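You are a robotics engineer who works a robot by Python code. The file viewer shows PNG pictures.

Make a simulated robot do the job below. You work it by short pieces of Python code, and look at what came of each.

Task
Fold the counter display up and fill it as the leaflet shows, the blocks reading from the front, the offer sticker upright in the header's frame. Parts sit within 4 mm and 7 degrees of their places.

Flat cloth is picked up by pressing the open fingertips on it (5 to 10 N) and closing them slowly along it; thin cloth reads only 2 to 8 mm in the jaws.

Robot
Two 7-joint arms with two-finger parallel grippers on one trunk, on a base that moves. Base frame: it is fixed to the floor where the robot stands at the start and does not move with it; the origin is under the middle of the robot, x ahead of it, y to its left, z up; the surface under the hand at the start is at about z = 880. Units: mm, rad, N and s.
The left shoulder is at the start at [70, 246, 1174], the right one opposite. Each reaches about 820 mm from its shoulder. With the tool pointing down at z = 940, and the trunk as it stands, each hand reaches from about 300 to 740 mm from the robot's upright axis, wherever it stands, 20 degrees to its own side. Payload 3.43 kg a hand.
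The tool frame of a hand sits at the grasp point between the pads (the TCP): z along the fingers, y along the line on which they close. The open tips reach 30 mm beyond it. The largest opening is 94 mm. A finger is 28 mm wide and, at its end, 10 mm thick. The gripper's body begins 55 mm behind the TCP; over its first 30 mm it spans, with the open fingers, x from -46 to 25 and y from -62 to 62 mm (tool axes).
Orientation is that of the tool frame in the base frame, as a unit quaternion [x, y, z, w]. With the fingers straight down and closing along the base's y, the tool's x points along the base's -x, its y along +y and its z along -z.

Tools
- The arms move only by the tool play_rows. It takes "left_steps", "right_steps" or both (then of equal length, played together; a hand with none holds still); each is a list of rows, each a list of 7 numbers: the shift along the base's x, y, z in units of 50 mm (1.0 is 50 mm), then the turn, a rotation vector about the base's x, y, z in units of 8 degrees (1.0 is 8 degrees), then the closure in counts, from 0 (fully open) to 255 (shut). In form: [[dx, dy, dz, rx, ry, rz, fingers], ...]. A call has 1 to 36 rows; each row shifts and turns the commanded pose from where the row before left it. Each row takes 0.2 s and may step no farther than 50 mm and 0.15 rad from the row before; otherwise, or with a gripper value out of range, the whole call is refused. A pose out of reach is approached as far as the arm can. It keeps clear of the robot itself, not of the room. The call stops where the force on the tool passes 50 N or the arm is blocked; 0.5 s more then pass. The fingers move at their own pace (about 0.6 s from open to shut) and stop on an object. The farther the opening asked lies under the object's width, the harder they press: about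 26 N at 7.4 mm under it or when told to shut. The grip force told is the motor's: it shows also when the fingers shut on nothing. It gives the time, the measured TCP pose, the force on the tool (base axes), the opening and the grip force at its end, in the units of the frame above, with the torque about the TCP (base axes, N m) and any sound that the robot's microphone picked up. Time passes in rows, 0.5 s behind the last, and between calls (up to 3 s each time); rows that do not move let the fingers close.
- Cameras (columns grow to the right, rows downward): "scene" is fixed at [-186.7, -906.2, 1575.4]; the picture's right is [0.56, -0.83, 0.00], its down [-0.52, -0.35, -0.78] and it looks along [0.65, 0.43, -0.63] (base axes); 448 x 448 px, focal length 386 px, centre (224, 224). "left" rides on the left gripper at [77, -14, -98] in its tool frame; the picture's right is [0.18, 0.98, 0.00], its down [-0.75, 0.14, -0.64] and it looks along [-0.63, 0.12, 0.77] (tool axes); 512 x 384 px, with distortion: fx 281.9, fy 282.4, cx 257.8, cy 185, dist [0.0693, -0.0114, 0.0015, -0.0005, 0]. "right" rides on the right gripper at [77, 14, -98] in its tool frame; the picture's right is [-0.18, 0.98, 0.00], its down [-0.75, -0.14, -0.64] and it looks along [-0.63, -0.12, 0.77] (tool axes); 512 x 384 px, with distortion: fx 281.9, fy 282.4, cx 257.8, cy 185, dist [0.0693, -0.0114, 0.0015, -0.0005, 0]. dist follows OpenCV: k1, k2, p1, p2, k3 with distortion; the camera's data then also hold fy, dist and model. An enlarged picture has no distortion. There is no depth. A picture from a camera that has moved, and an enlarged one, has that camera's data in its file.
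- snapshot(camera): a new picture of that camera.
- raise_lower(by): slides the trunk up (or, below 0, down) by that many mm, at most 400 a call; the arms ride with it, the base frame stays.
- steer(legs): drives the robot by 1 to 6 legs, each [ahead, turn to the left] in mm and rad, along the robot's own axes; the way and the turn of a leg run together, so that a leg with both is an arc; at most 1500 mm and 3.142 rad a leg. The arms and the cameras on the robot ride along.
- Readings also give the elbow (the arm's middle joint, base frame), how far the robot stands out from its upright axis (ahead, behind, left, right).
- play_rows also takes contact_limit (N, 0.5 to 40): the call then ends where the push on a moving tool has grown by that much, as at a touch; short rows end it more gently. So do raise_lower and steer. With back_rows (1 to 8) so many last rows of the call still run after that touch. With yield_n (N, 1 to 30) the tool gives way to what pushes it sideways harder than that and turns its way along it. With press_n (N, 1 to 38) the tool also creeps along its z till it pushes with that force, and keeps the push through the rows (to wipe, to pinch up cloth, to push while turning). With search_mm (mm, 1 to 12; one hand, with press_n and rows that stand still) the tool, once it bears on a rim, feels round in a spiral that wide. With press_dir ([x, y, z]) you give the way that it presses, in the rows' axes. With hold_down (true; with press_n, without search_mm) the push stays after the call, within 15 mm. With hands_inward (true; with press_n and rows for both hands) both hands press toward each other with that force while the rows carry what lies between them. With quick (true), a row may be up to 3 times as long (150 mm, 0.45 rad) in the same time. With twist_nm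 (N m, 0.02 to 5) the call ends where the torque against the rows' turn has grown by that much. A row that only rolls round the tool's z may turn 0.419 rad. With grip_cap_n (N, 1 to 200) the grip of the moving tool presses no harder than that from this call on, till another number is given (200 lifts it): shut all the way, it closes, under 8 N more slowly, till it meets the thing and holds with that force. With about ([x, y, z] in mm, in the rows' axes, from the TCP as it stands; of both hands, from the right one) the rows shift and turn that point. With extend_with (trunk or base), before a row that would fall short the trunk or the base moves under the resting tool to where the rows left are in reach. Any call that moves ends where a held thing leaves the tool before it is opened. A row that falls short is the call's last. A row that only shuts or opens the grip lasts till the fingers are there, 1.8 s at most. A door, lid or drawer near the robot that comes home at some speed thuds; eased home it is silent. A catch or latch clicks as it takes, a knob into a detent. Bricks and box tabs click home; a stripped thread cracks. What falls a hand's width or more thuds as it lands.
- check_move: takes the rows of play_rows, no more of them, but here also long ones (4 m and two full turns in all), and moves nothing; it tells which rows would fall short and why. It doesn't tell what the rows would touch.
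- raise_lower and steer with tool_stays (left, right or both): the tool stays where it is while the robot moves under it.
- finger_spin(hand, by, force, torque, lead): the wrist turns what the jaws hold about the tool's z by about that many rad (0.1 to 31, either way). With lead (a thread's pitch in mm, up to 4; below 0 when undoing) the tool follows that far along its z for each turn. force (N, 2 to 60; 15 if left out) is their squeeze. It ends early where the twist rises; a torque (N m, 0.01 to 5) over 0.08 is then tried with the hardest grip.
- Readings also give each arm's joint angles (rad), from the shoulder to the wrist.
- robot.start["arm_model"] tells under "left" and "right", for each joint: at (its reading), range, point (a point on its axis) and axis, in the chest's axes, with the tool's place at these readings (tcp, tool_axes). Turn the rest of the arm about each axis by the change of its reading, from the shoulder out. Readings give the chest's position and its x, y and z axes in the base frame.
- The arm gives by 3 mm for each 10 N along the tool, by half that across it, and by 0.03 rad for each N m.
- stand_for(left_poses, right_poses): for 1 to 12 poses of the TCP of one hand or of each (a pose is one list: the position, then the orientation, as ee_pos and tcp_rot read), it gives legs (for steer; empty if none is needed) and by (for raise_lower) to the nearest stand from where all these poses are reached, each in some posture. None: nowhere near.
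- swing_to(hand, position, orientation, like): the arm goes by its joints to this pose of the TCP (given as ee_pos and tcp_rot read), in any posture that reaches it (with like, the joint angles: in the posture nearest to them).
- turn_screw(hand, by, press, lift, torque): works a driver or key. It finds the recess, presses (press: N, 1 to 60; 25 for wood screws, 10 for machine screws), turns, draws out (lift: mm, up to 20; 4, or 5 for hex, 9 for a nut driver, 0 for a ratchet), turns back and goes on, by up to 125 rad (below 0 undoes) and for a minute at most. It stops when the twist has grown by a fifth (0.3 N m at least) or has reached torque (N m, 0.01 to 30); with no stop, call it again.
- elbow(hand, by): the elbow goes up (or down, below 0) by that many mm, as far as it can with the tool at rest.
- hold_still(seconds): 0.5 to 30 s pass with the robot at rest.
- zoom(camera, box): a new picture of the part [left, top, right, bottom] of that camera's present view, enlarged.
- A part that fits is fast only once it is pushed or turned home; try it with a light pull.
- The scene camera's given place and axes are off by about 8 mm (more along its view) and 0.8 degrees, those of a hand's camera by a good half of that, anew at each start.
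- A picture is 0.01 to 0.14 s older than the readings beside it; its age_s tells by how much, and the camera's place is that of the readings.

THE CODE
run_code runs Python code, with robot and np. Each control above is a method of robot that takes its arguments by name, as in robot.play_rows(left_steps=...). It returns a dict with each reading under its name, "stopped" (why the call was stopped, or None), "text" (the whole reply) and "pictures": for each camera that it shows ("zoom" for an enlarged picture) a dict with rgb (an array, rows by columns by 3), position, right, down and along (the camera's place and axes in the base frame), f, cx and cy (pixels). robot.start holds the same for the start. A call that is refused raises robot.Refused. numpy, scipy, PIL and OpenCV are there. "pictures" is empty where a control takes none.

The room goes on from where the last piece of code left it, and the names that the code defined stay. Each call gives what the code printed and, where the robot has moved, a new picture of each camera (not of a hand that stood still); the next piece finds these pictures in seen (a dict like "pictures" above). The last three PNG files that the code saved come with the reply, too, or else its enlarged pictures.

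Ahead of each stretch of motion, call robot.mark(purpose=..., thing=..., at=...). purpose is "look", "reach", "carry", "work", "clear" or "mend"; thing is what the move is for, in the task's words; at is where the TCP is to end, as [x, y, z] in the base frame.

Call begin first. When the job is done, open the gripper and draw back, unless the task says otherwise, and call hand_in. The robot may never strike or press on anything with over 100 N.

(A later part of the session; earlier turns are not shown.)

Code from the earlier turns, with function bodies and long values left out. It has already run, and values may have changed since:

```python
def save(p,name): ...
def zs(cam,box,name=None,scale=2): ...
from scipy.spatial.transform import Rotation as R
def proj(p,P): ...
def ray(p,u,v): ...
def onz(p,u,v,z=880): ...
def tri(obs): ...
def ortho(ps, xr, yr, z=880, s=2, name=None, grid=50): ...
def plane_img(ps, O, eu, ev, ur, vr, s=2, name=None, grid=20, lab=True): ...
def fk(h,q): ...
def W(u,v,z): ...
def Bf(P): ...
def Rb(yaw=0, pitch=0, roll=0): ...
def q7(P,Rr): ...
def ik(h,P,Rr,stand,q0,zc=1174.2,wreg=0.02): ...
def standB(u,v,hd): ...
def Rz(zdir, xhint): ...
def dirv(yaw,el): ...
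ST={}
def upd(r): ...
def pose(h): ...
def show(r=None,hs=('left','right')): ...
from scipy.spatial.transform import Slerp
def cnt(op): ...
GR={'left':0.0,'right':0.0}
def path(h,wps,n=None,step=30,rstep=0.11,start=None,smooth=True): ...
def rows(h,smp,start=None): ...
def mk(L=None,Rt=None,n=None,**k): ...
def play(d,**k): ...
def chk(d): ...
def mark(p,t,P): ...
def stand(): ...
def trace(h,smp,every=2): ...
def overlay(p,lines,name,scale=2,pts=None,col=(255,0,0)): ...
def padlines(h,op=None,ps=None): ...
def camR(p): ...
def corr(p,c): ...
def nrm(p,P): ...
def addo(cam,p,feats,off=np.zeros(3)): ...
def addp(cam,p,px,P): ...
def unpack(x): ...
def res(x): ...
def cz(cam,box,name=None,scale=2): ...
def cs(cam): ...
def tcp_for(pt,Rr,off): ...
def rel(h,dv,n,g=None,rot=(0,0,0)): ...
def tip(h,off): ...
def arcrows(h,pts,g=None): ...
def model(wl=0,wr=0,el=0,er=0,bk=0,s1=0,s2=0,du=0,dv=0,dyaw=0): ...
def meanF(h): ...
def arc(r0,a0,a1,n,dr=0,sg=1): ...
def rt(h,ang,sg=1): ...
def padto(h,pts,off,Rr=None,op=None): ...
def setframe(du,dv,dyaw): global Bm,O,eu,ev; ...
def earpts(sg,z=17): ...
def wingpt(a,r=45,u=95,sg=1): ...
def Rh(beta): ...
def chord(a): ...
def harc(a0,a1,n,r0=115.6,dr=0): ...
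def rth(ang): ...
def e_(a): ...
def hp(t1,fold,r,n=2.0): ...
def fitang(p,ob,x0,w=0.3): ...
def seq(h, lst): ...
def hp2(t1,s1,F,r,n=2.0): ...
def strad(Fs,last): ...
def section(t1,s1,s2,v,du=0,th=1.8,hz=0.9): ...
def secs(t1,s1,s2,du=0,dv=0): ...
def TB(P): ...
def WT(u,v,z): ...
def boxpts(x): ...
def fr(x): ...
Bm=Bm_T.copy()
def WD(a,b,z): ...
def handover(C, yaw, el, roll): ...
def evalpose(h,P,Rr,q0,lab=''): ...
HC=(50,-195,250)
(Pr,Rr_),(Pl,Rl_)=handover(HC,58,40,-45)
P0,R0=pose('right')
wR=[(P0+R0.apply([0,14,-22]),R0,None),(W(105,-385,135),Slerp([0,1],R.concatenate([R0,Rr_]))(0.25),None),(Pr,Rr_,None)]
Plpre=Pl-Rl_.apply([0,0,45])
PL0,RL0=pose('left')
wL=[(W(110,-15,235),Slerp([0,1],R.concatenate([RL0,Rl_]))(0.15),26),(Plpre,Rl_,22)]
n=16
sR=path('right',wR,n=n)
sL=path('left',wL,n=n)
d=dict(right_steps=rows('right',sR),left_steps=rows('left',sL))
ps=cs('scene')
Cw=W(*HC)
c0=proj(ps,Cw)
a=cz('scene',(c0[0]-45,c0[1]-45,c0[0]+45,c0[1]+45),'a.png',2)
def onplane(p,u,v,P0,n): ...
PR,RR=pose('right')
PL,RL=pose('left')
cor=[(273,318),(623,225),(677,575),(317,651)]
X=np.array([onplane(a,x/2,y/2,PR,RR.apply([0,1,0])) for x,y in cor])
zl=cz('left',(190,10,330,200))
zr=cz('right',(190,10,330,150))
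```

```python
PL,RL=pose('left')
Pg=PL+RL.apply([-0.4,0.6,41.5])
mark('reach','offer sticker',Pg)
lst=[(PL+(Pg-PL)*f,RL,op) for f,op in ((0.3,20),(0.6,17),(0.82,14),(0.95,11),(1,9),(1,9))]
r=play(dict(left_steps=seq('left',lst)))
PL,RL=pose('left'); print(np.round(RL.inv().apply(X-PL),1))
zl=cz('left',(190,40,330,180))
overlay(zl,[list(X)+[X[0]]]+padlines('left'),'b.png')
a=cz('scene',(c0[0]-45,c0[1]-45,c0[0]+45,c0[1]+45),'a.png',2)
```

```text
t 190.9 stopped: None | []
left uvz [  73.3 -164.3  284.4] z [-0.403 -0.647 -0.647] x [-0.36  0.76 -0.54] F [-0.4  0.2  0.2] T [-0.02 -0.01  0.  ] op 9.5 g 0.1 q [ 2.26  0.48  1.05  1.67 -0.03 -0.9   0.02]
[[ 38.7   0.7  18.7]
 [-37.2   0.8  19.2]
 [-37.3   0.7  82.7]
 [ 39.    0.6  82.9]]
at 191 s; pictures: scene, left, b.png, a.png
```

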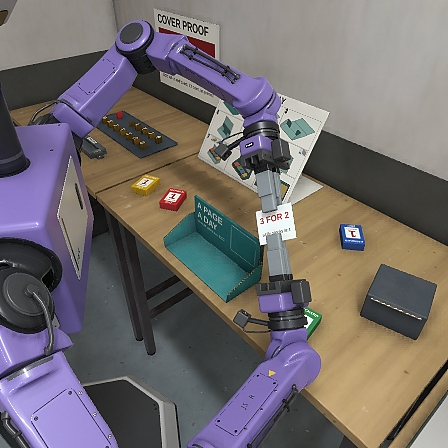

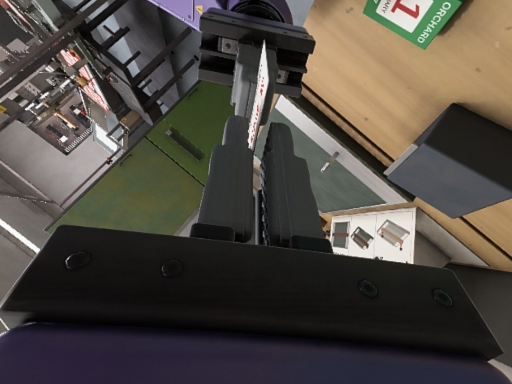

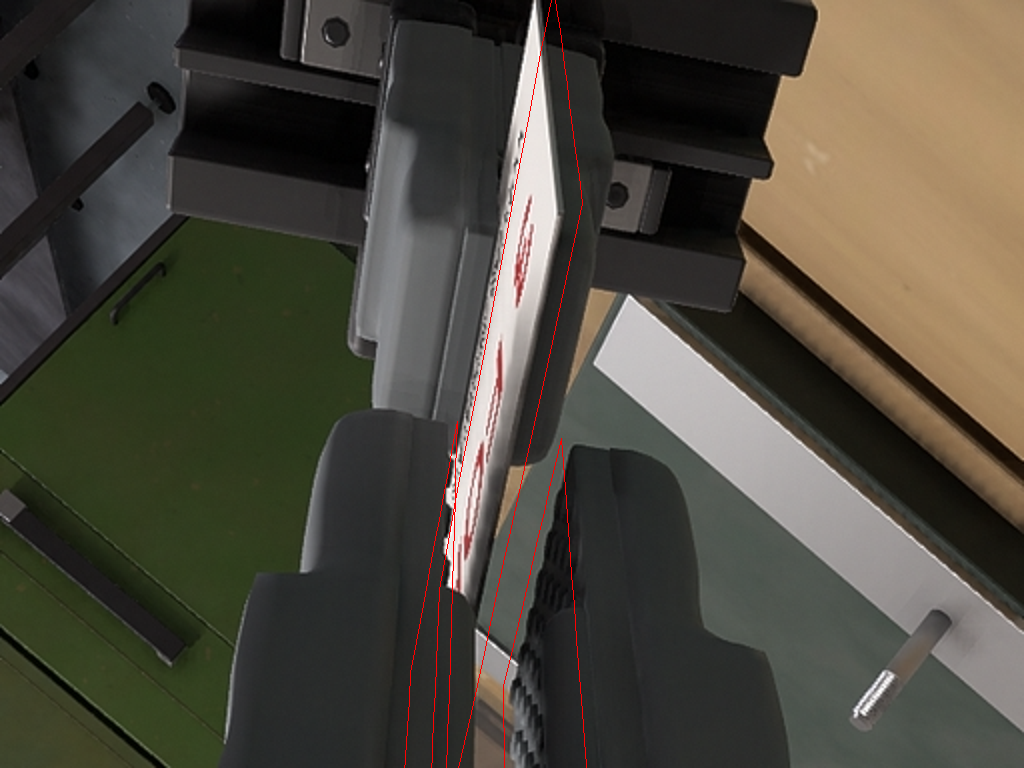

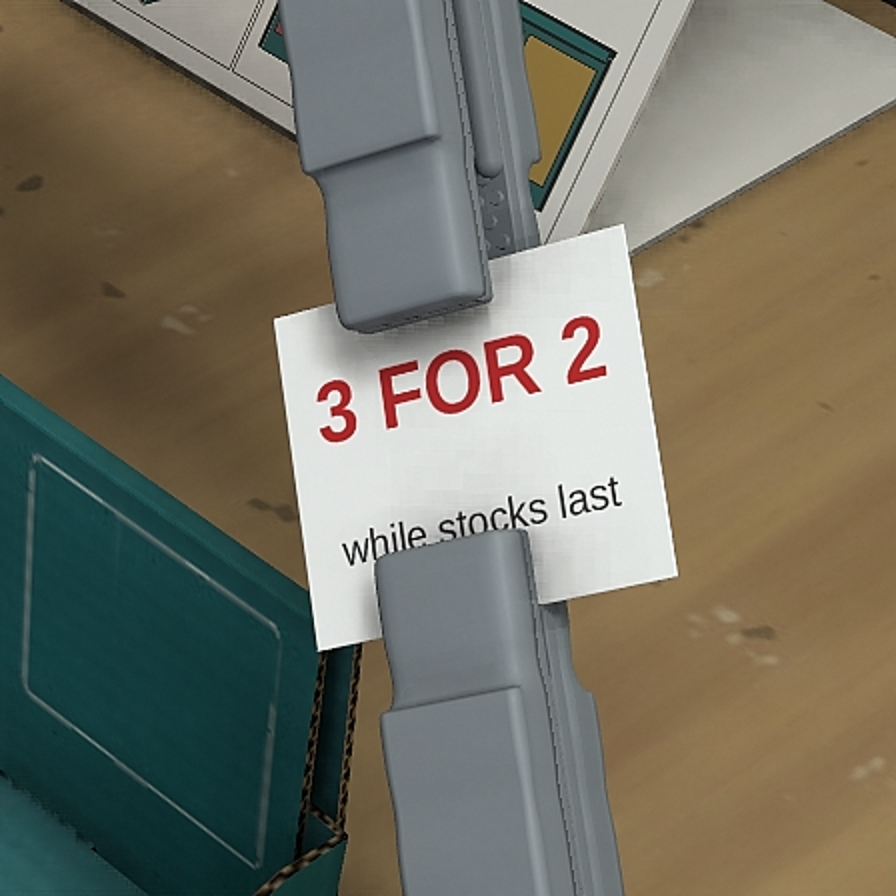

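```python
r=play(dict(left_steps=[[0,0,0,0,0,0,255]]*3)); show(None,['right']); print(meanF('left'))
zl=cz('left',(190,40,330,180),'b.png')
```

```text
t 191.9 stopped: None | ['left_mean force: [-0.16, -0.1, 0.08]', 'right_mean force: [0.33, 0.04, -0.03]']
left uvz [  72.8 -164.5  284.8] z [-0.403 -0.647 -0.647] x [-0.36  0.76 -0.54] F [-1.3  0.5  1. ] T [-0.03  0.06  0.02] op 0.0 g 24.7 q [ 2.26  0.48  1.06  1.67 -0.03 -0.9   0.02]
right uvz [  32.6 -226.9  217.6] z [0.405 0.648 0.645] x [-0.36  0.76 -0.54] F [ 0.7  1.  -0.2] T [-0.01  0.01 -0.05] op 0.0 g 24.6 q [ 0.66  0.91  2.15  1.73  0.72 -1.31 -1.02]
[-0.13 -0.14  0.08]
at 192 s; pictures: scene, left, b.png
```

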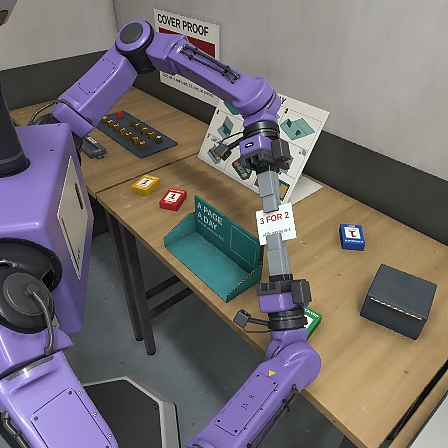

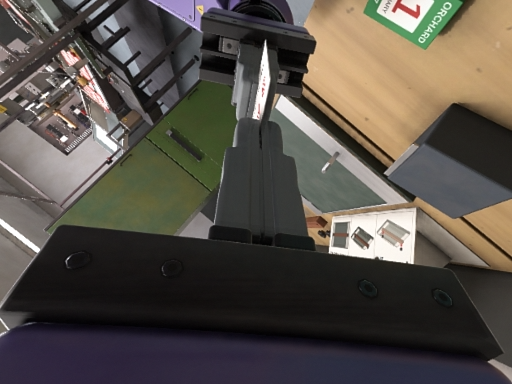

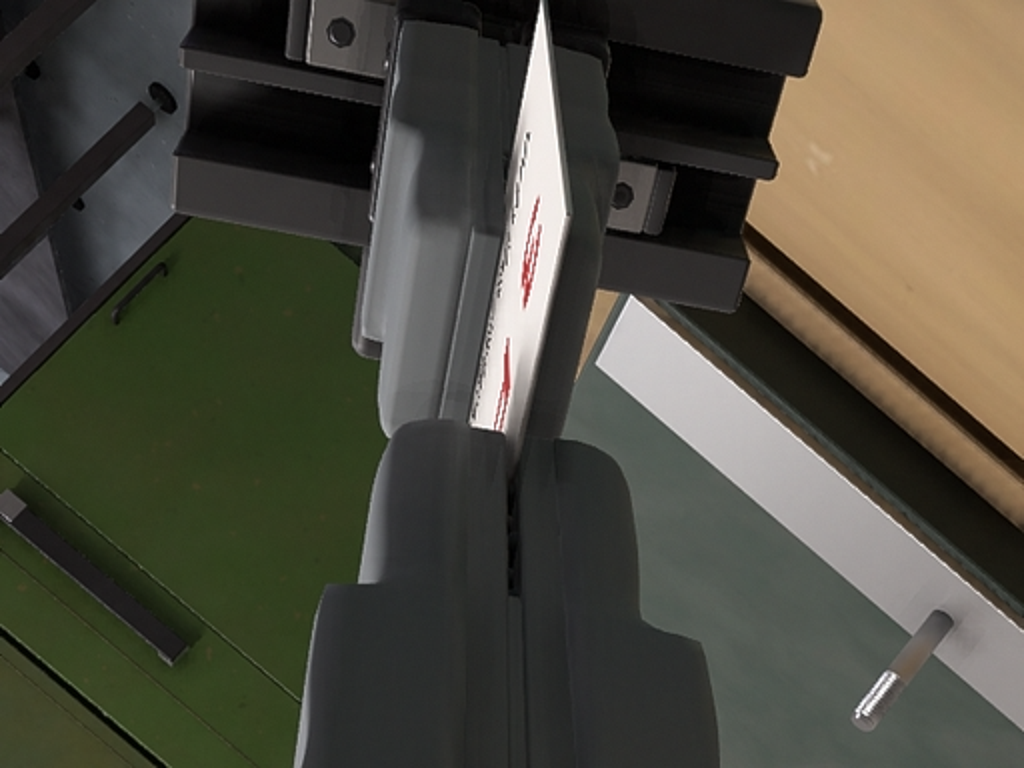

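```python
PR,RR=pose('right')
Pb=PR-RR.apply([0,0,32])
mark('clear','offer sticker',Pb)
lst=[(PR,RR,14),(PR,RR,18),(PR+(Pb-PR)*0.25,RR,22),(PR+(Pb-PR)*0.65,RR,28),(Pb,RR,34)]
r=play(dict(right_steps=seq('right',lst))); show(None,['left'])
a=cz('scene',(c0[0]-45,c0[1]-45,c0[0]+45,c0[1]+45),'a.png',2)
zl=cz('left',(190,20,330,160),'b.png')
```

```text
t 193.6 stopped: None | []
right uvz [  17.9 -246.7  199.1] z [0.406 0.649 0.643] x [-0.36  0.76 -0.54] F [0.2 0.3 0.4] T [-0.01 -0.04 -0.01] op 33.9 g 0.1 q [ 0.62  0.94  2.15  1.69  0.75 -1.42 -0.98]
left uvz [  73.7 -164.5  285.3] z [-0.403 -0.647 -0.647] x [-0.36  0.76 -0.54] F [0.3 0.6 0.3] T [ 0.01 -0.02  0.01] op 0.0 g 24.7 q [ 2.26  0.48  1.05  1.67 -0.03 -0.9   0.02]
at 194 s; pictures: scene, right, a.png, b.png
```

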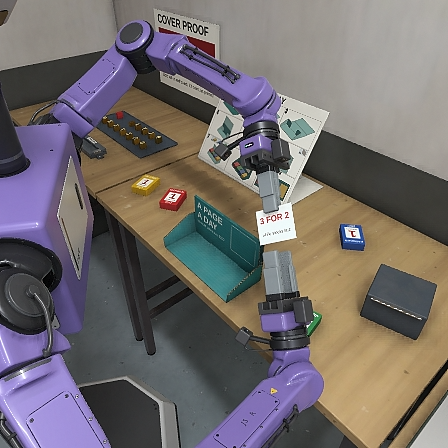

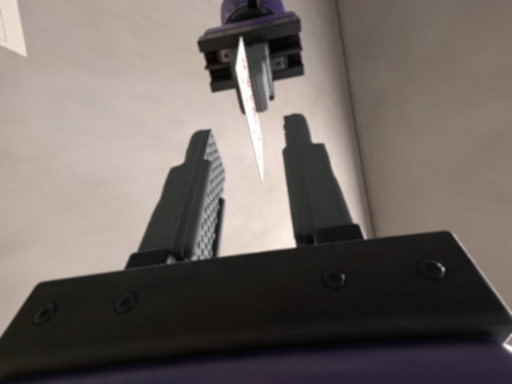

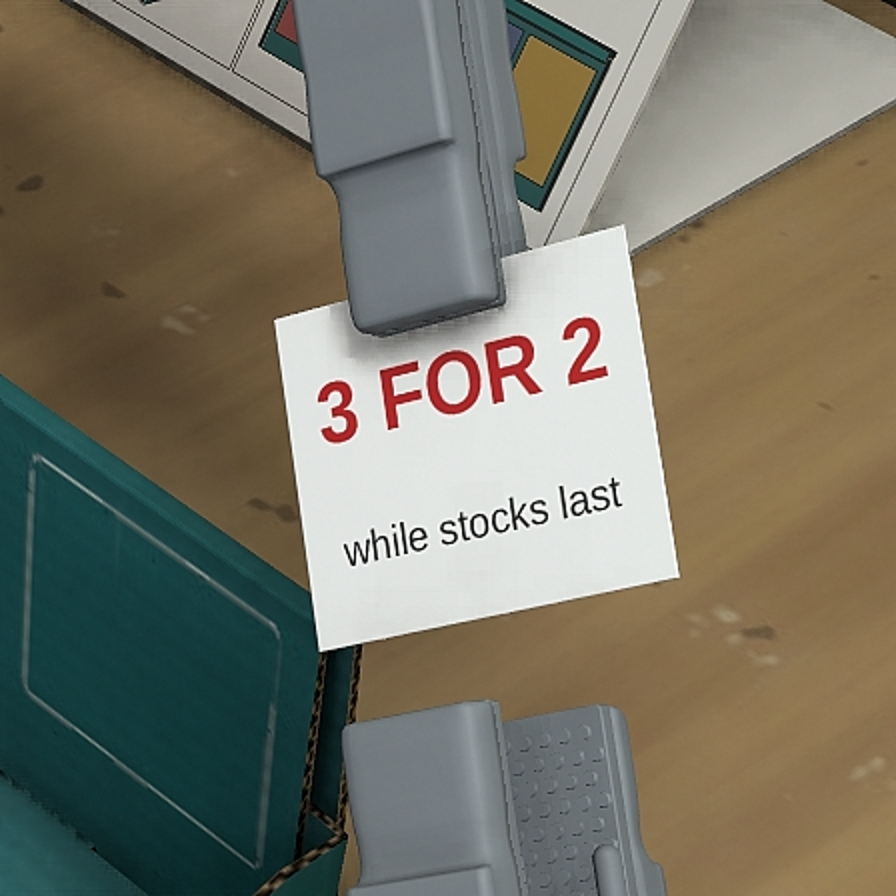

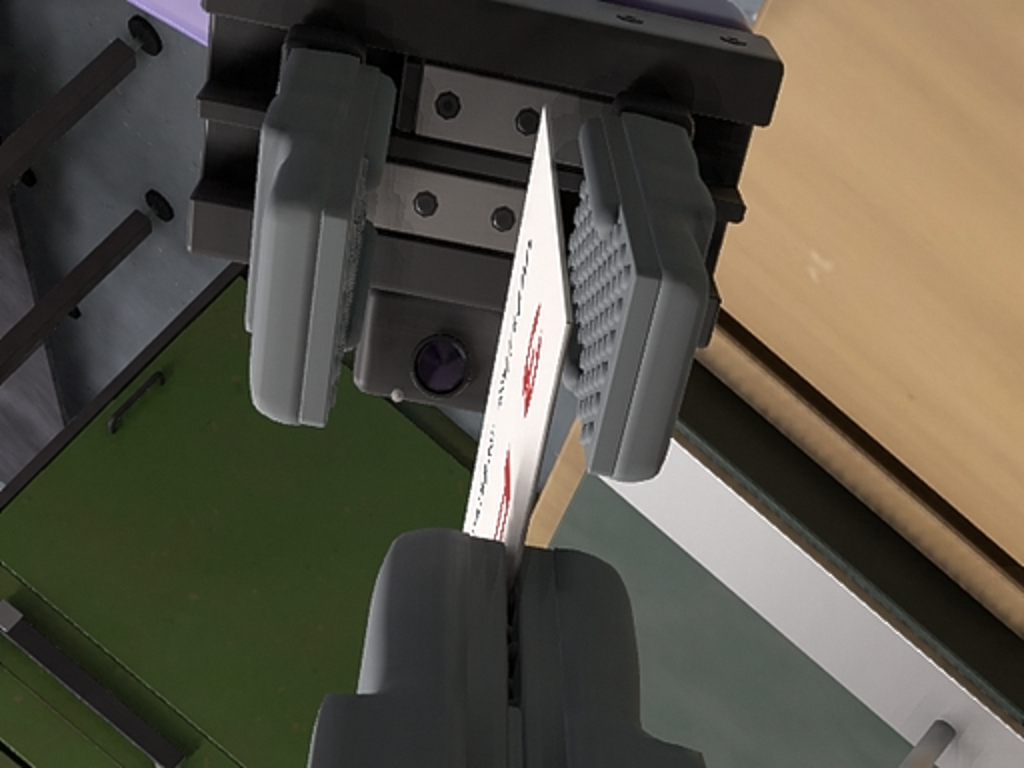

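```python
PL,RL=pose('left')
cor=[(274,320),(625,226),(679,577),(319,652)]
X=np.array([onplane(a,x/2,y/2,PL,RL.apply([0,1,0])) for x,y in cor]); SL=RL.inv().apply(X-PL); print(np.round(SL,1))
hz=cz('scene',(215,205,285,275),'b.png',2)
md=model(wl=85,el=90,wr=85,er=90,bk=90,s1=90,s2=90,du=5,dv=1)
fr=[W(105,-64+sv*42,76.5+sz*38.5) for sv,sz in((1,1),(-1,1),(-1,-1),(1,-1),(1,1))]
overlay(hz,list(md.values())+[fr],'c.png')
qR=np.array(ST['right_joint angles']); RR=pose('right')[1]
for el,xh in((15,1),(25,1),(30,-1)):
    Rs_=Rz(dirv(90,el),(0,0,xh))
    print('rot',np.degrees((Rs_*RR.inv()).magnitude()))
    q=evalpose('right',tcp_for((109.5,-110,92),Rs_,[0,0,30]),Rs_,qR+np.array([0,0,0,0,0,0,2.5*(xh>0)]),'clamp')
    Rt_=R.from_rotvec(Bm@np.array([0,np.radians(60),0]))*Rs_
    evalpose('right',tcp_for((150,-110,92),Rt_,[0,0,30]),Rt_,q,'  tipped')
evalpose('left',W(210,-64,125),Rh(45),np.array(ST['left_joint angles']),'left tipped')
```

```text
[[ 38.8  -0.   19.9]
 [-37.3  -0.   20.3]
 [-37.3  -0.   83.9]
 [ 38.8  -0.   83.9]]
rot 148.39471738920804
clamp right tcp [ 110. -139.  100.] err 0.0 marg 0.89 [ 1.27  0.49  1.63  1.18  0.03 -1.61  1.92] elb [-218. -356.  214.] wr [ 109. -323.  149.]
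  tipped right tcp [ 157. -139.   96.] err 11.7 marg 0.00 [ 1.48 -0.09  0.52  0.4   1.56 -2.37  3.  ] elb [-121. -238.  242.] wr [ 183. -321.  126.]
rot 147.70752253757388
clamp right tcp [ 110. -137.  105.] err 0.0 marg 0.92 [ 1.36  0.51  1.59  1.27 -0.12 -1.53  1.99] elb [-218. -362.  236.] wr [ 109. -309.  185.]
  tipped right tcp [ 161. -137.   98.] err 26.6 marg 0.00 [ 1.54 -0.13  0.43  0.41  1.57 -2.42  3.  ] elb [-116. -229.  256.] wr [ 193. -307.  150.]
rot 85.21285882019205
clamp right tcp [ 110. -136.  107.] err 0.0 marg 0.85 [ 1.3   0.51  1.72  1.3  -0.3  -1.57 -1.02] elb [-220. -361.  226.] wr [ 109. -301.  202.]
  tipped right tcp [ 163. -136.  100.] err 32.7 marg 0.16 [ 1.37 -0.13  1.45  0.19  0.73 -2.68  0.23] elb [-114. -210.  232.] wr [ 202. -299.  161.]
left tipped left tcp [210. -64. 125.] err 0.0 marg 0.53 [ 1.74  0.16  0.9   0.67  0.51 -2.33  0.19] elb [118. 176. 322.] wr [344. -64. 259.]
at 194 s; pictures: b.png, c.png
```

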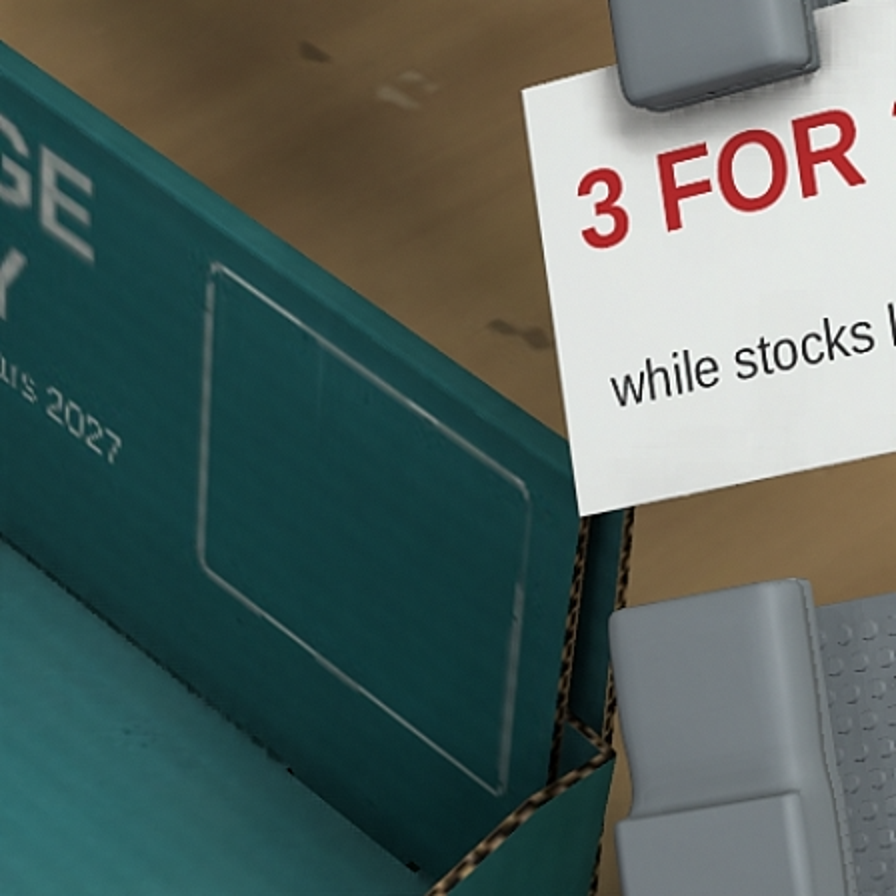

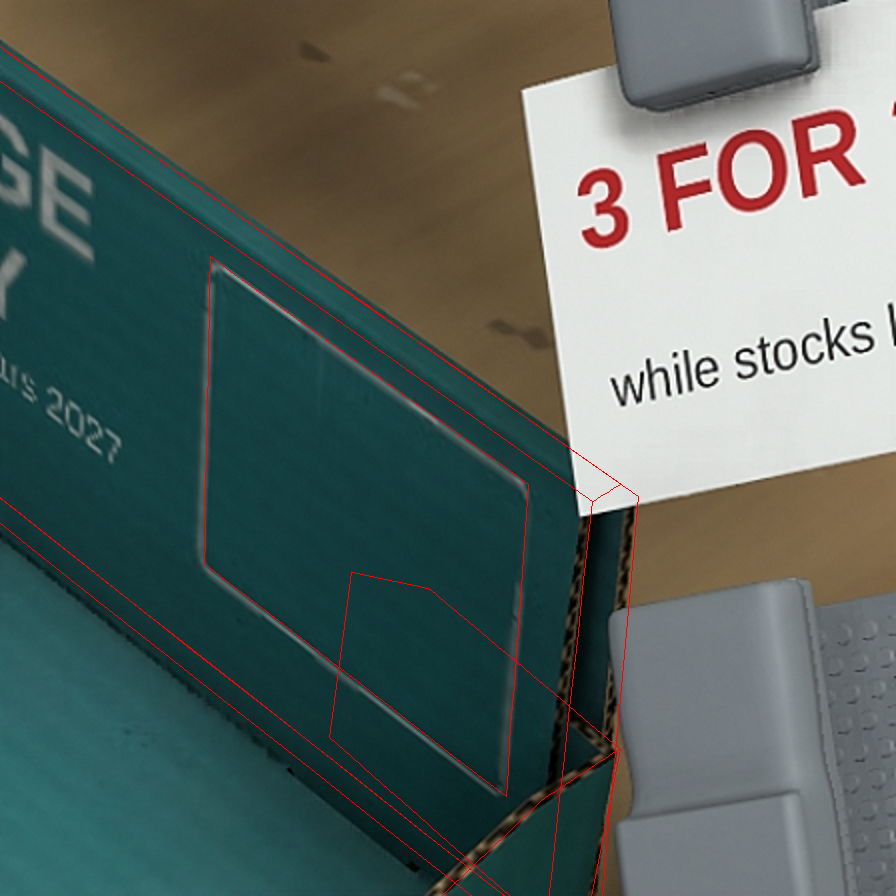

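```python
SB=np.array([0.75,0,83.9])   # sticker bottom-edge centre in the left tool frame
Rap=Rh(-13)
Rcl=Rz(dirv(90,25),(0,0,-1))
Pcl=tcp_for((109.5,-112,92),Rcl,[0,0,30])
PR,RR=pose('right'); PL,RL=pose('left')
sl=lambda A,B,f: Slerp([0,1],R.concatenate([A,B]))(f)
wR=[(W(70,-235,160),sl(RR,Rcl,0.6),34),(Pcl-Rcl.apply([0,0,38]),Rcl,34)]
wL=[(tcp_for((70,-95,165),sl(RL,Rap,0.7),SB),sl(RL,Rap,0.7),None),(tcp_for((86,-65,95),Rap,SB),Rap,None),(tcp_for((92,-63.7,46),Rap,SB),Rap,None)]
n=18
sR=path('right',wR,n=n); sL=path('left',wL,n=n)
trace('right',sR,4); trace('left',sL,4)
for (a_,ra,_),(b_,rb,_) in zip(sR,sL):
    print(np.round(Bf(a_+ra.apply([0,0,30]))),np.round(Bf(a_+ra.apply([77,14,-98]))),'|',np.round(Bf(b_+rb.apply([-37,0,84]))),np.round(Bf(b_+rb.apply([39,0,84]))),np.round(Bf(b_+rb.apply([0,14,30]))))
d=dict(right_steps=rows('right',sR),left_steps=rows('left',sL)); r=chk(d)
```

```text
0 [  21. -246.  196.] err 0.0 marg 0.51 [ 0.73  0.95  2.05  1.65  0.75 -1.47 -0.98] elb [-376. -391.  160.] d 469
4 [  39. -243.  184.] err 0.0 marg 0.73 [ 1.    0.88  1.83  1.46  0.66 -1.64 -0.96] elb [-335. -399.  188.] d 505
8 [  60. -238.  168.] err 0.0 marg 0.85 [ 1.18  0.78  1.71  1.29  0.52 -1.76 -0.97] elb [-294. -395.  209.] d 534
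12 [  82. -225.  149.] err 0.0 marg 0.94 [ 1.31  0.67  1.62  1.18  0.34 -1.8  -1.03] elb [-258. -385.  231.] d 553
16 [ 104. -185.  127.] err 0.0 marg 0.97 [ 1.41  0.57  1.54  1.19  0.08 -1.67 -1.14] elb [-229. -372.  250.] d 550
17 [ 110. -174.  121.] err 0.0 marg 0.94 [ 1.44  0.54  1.52  1.2   0.01 -1.63 -1.16] elb [-221. -368.  255.] d 549
0 [  73. -153.  285.] err 0.0 marg 0.66 [ 2.31  0.49  1.03  1.69 -0.06 -0.94  0.06] elb [ 92. 292. 461.] d 459
4 [  72. -114.  276.] err 0.0 marg 0.54 [ 2.43  0.48  0.99  1.77 -0.21 -1.09  0.23] elb [ 73. 302. 485.] d 442
8 [ 71. -87. 258.] err 0.0 marg 0.51 [ 2.46  0.46  1.02  1.84 -0.4  -1.25  0.41] elb [ 65. 298. 493.] d 428
12 [ 68. -70. 219.] err 0.0 marg 0.54 [ 2.42  0.38  1.04  1.9  -0.59 -1.38  0.6 ] elb [ 65. 274. 492.] d 413
16 [ 70. -65. 147.] err 0.0 marg 0.57 [ 2.3   0.28  1.    1.94 -0.81 -1.37  0.73] elb [ 76. 237. 471.] d 403
17 [ 73. -64. 128.] err 0.0 marg 0.57 [ 2.26  0.28  0.98  1.95 -0.87 -1.34  0.74] elb [ 83. 232. 462.] d 402
[  33. -225.  215.] [ -55. -260.   98.] | [  54. -234.  246.] [  29. -174.  206.] [  74. -171.  257.]
[  36. -223.  211.] [ -48. -268.   94.] | [  55. -221.  240.] [  33. -159.  202.] [  75. -159.  255.]
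[  39. -221.  206.] [ -40. -276.   91.] | [  56. -209.  234.] [  36. -145.  198.] [  76. -148.  253.]
[  43. -219.  201.] [ -33. -283.   88.] | [  58. -197.  227.] [  40. -131.  193.] [  77. -137.  250.]
[  46. -217.  196.] [ -24. -290.   86.] | [  60. -185.  220.] [  44. -118.  188.] [  78. -127.  246.]
[  50. -215.  191.] [ -16. -297.   84.] | [  62. -175.  212.] [  48. -106.  183.] [  79. -117.  242.]
[  55. -213.  185.] [  -7. -304.   83.] | [  64. -164.  204.] [ 52. -94. 177.] [  80. -109.  238.]
[  59. -211.  179.] [   3. -310.   82.] | [  66. -155.  196.] [ 56. -83. 172.] [  81. -101.  233.]
[  64. -209.  173.] [  12. -316.   82.] | [  68. -146.  187.] [ 61. -73. 167.] [ 82. -94. 228.]
[  69. -207.  167.] [  22. -321.   82.] | [  71. -138.  179.] [ 65. -64. 161.] [ 83. -88. 222.]
[  74. -205.  161.] [  31. -326.   82.] | [  73. -130.  170.] [ 69. -56. 155.] [ 84. -82. 216.]
[  79. -201.  154.] [  41. -328.   83.] | [  76. -123.  157.] [ 72. -48. 146.] [ 84. -77. 206.]
[  84. -195.  147.] [  50. -327.   84.] | [  78. -116.  140.] [ 76. -40. 132.] [ 85. -73. 191.]
[  89. -187.  139.] [  60. -324.   86.] | [  81. -109.  120.] [ 80. -33. 116.] [ 86. -69. 174.]
[  94. -178.  132.] [  69. -319.   87.] | [  85. -104.  101.] [ 84. -28. 100.] [ 87. -66. 156.]
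[  99. -168.  124.] [  78. -312.   89.] | [  87. -103.   84.] [ 87. -27.  84.] [ 88. -66. 139.]
[ 104. -157.  116.] [  87. -304.   90.] | [  89. -102.   65.] [ 89. -26.  65.] [ 91. -65. 121.]
[ 110. -146.  108.] [  96. -295.   92.] | [  92. -101.   46.] [ 92. -25.  46.] [ 94. -64. 102.]
18 rows: every row is in reach
at 194 s; pictures: scene
```

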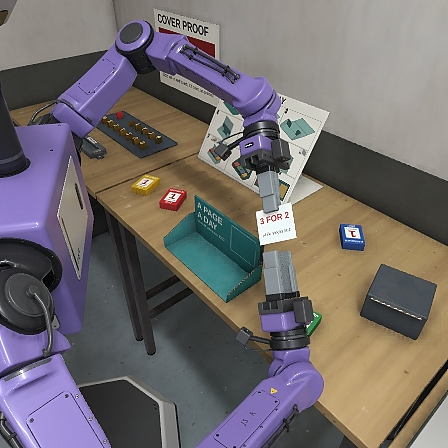

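```python
mark('carry','offer sticker',wL[-1][0])
r=play(d)
hz=cz('scene',(215,200,295,280),'a.png',2)
zl=cz('left',(160,0,360,200),'b.png')
zr=cz('right',(160,20,360,220))
overlay(zr,list(md.values())+padlines('right'),'c.png')
```

```text
t 197.8 stopped: None | []
left uvz [ 72.8 -64.  126.8] z [ 0.225  0.003 -0.974] x [0. 1. 0.] F [0.5 0.4 0.8] T [ 0.   -0.01  0.01] op 0.0 g 25.2 q [ 2.58 -0.    0.7   1.95 -0.56 -0.95  0.39]
right uvz [ 109.8 -174.1  121.4] z [-0.002  0.905 -0.426] x [ 0.   -0.43 -0.9 ] F [-0.6 -0.1 -0.2] T [-0.   -0.03  0.01] op 33.9 g 0.0 q [ 1.23  0.52  1.86  1.2  -0.22 -1.75 -0.98]
at 198 s; pictures: scene, right, left, a.png, b.png, c.png
```

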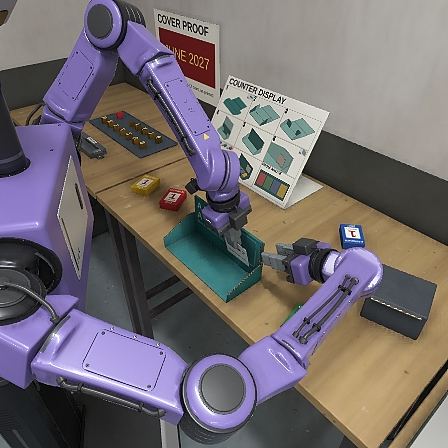

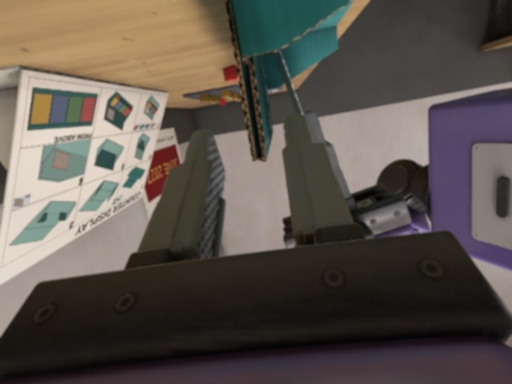

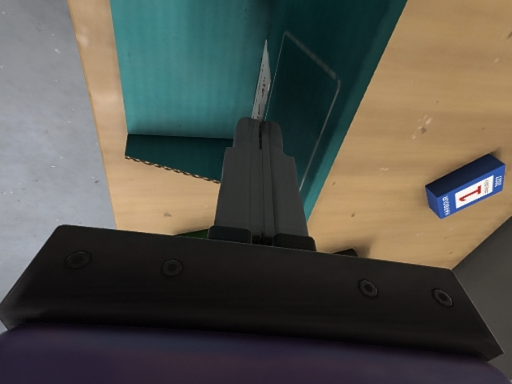

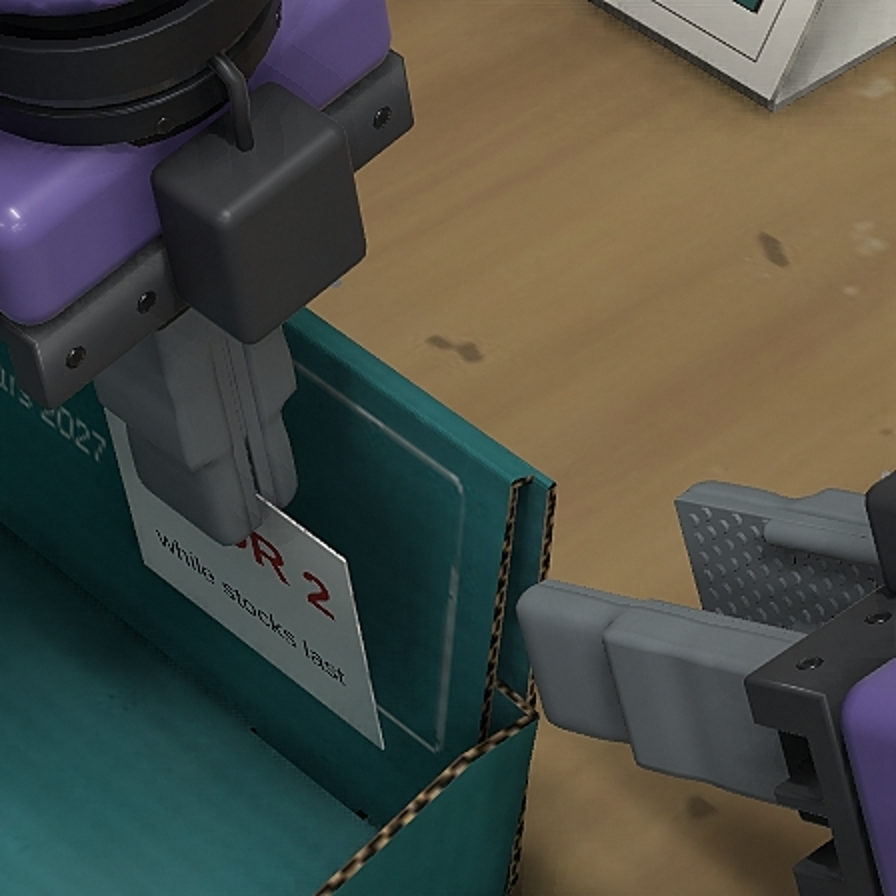

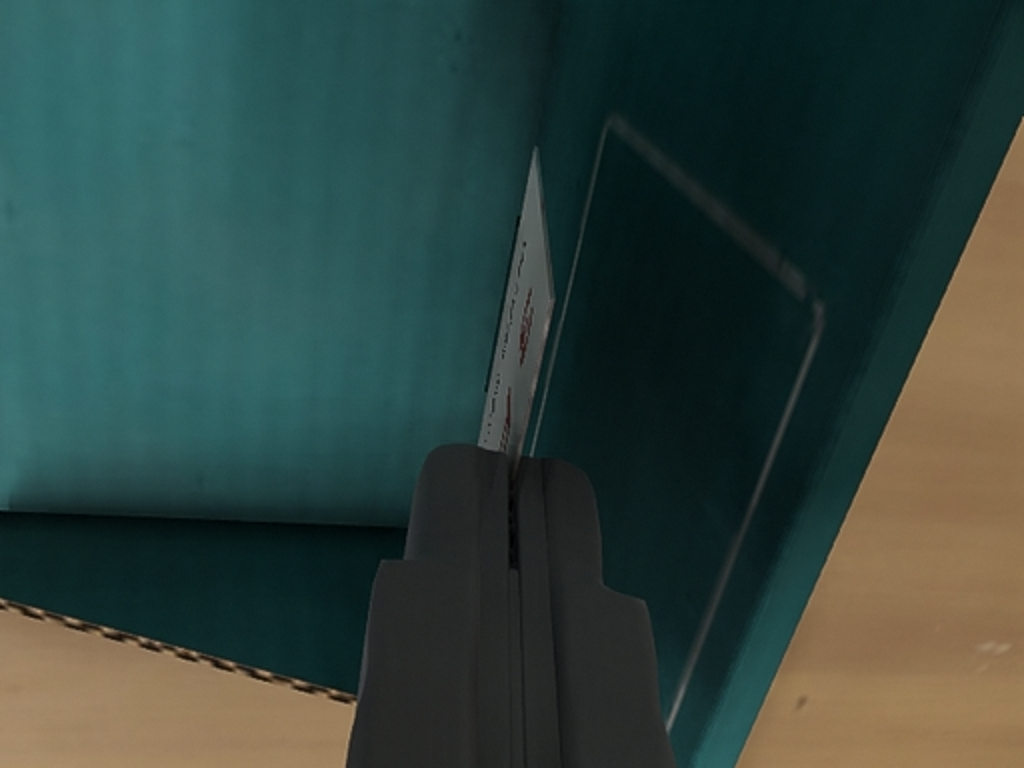

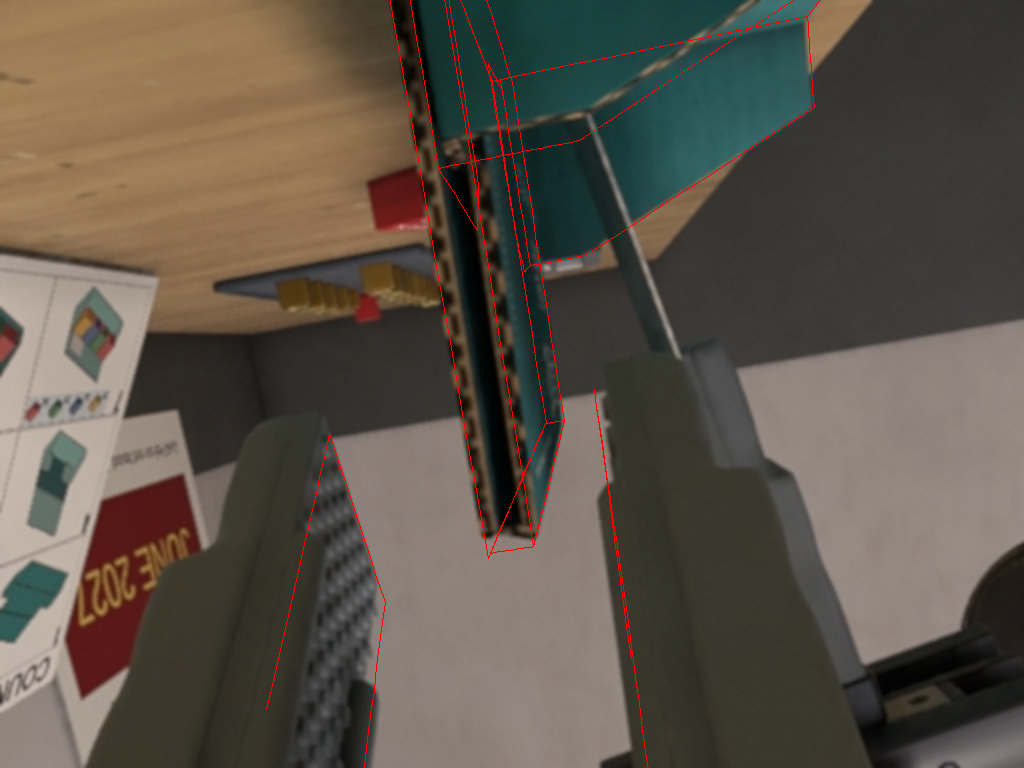

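```python
def stk():
    PL,RL=pose('left'); return [PL+RL.apply(x) for x in list(SL)+[SL[0]]]
overlay(zr,[stk(),fr],'c.png'); overlay(zl,[stk(),fr],'b.png'); overlay(hz,[stk(),fr],'a.png')
for x,y in((610,115),(824,300)): print(np.round(Bf(onplane(zl,x/2,y/2,W(0,-21.7,0),Bm[:,1])),1),np.round(Bf(onplane(zl,x/2,y/2,W(105,0,0),Bm[:,0])),1))
```

```text
[108.2 -21.7  31. ] [105.  -20.   39.8]
[109.8 -21.7 107.5] [105.  -19.2 115.2]
at 198 s; pictures: c.png, b.png, a.png
```

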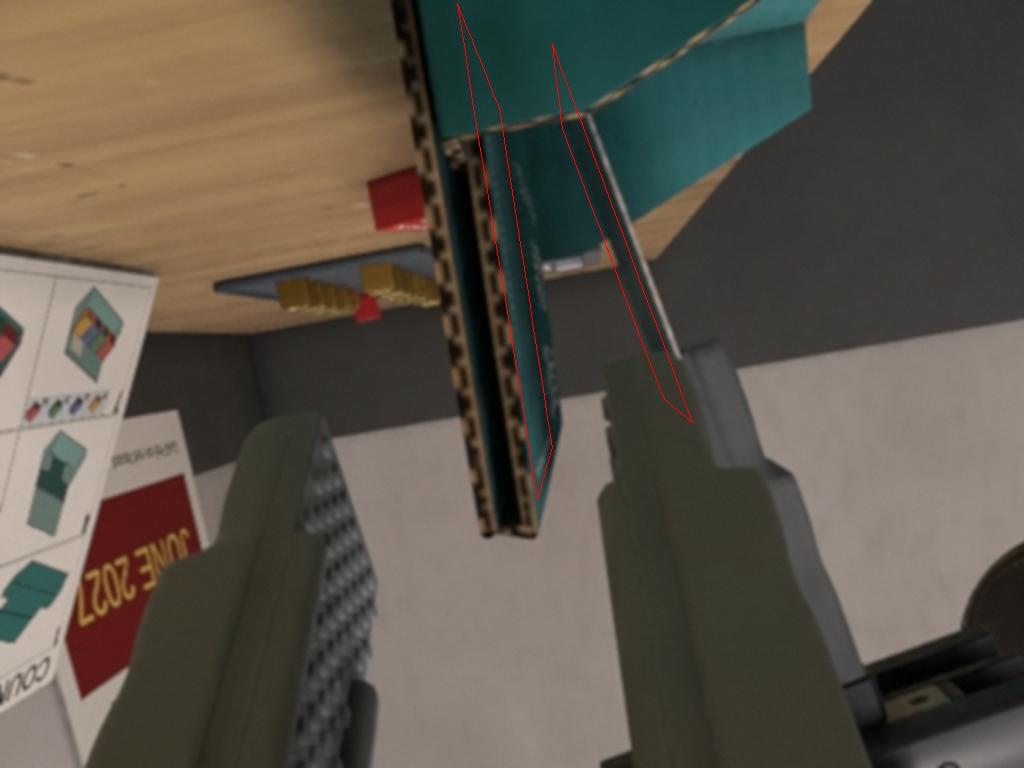

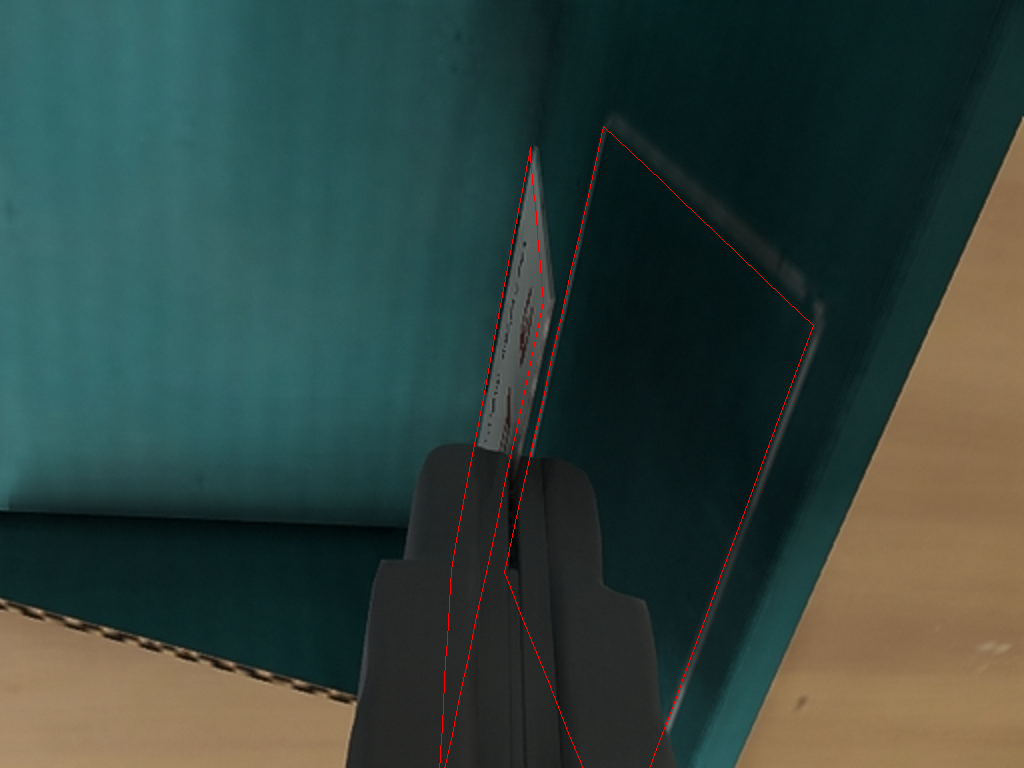

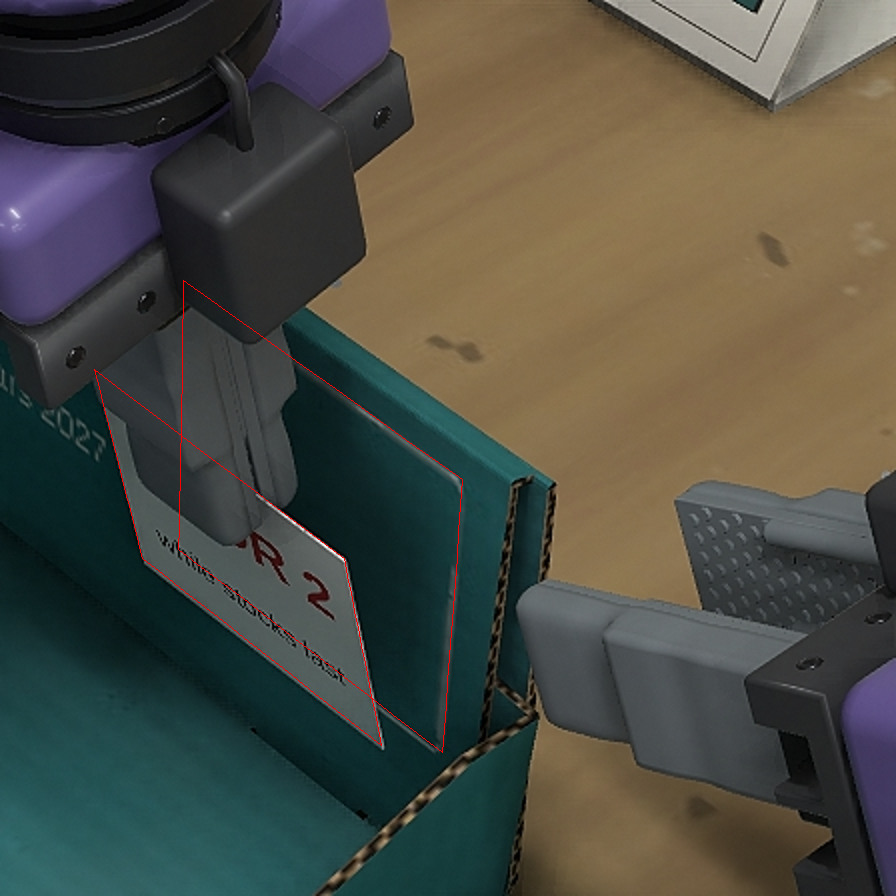

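```python
Pcl=tcp_for((110.2,-111.5,92),Rcl,[0,0,30])
PR,RR=pose('right')
mark('reach','counter display header',Pcl)
lst=[(PR+(Pcl-PR)*f,Rcl,op) for f,op in ((0.25,32),(0.55,29),(0.8,26),(0.95,23),(1,20),(1,20))]
r=play(dict(right_steps=seq('right',lst))); print(tip('right',[0,0,30]))
r=play(dict(right_steps=[[0,0,0,0,0,0,255]]*4),grip_cap_n=15); print(meanF('right'),meanF('left'))
hz=cz('scene',(215,200,295,280)); overlay(hz,[stk(),fr],'a.png')
zl=cz('left',(160,0,360,200)); overlay(zl,[stk(),fr],'b.png')
zr=cz('right',(160,0,360,200)); overlay(zr,[stk(),fr],'c.png')
```

```text
t 199.4 stopped: None | []
right uvz [ 110.2 -139.2  104.7] z [ 0.005  0.907 -0.42 ] x [ 0.   -0.42 -0.91] F [ 0.3 -0.6  0.9] T [-0.01 -0.02 -0.01] op 19.8 g 0.0 q [ 1.18  0.5   1.87  1.27 -0.3  -1.64 -1.  ]
[ 110.35 -111.95   92.09]
t 200.8 stopped: None | ['left_mean force: [0.04, 0.07, -0.22]', 'right_mean force: [0.12, -0.06, 0.26]']
right uvz [ 109.8 -139.   105.4] z [-0.     0.906 -0.423] x [-0.   -0.42 -0.91] F [-1.4  1.3  0.8] T [-0.04  0.09 -0.01] op 8.5 g 18.1 q [ 1.18  0.5   1.86  1.27 -0.3  -1.64 -0.99]
[ 0.13 -0.03  0.26] [ 0.02  0.08 -0.22]
at 201 s; pictures: scene, right, a.png, b.png, c.png
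```

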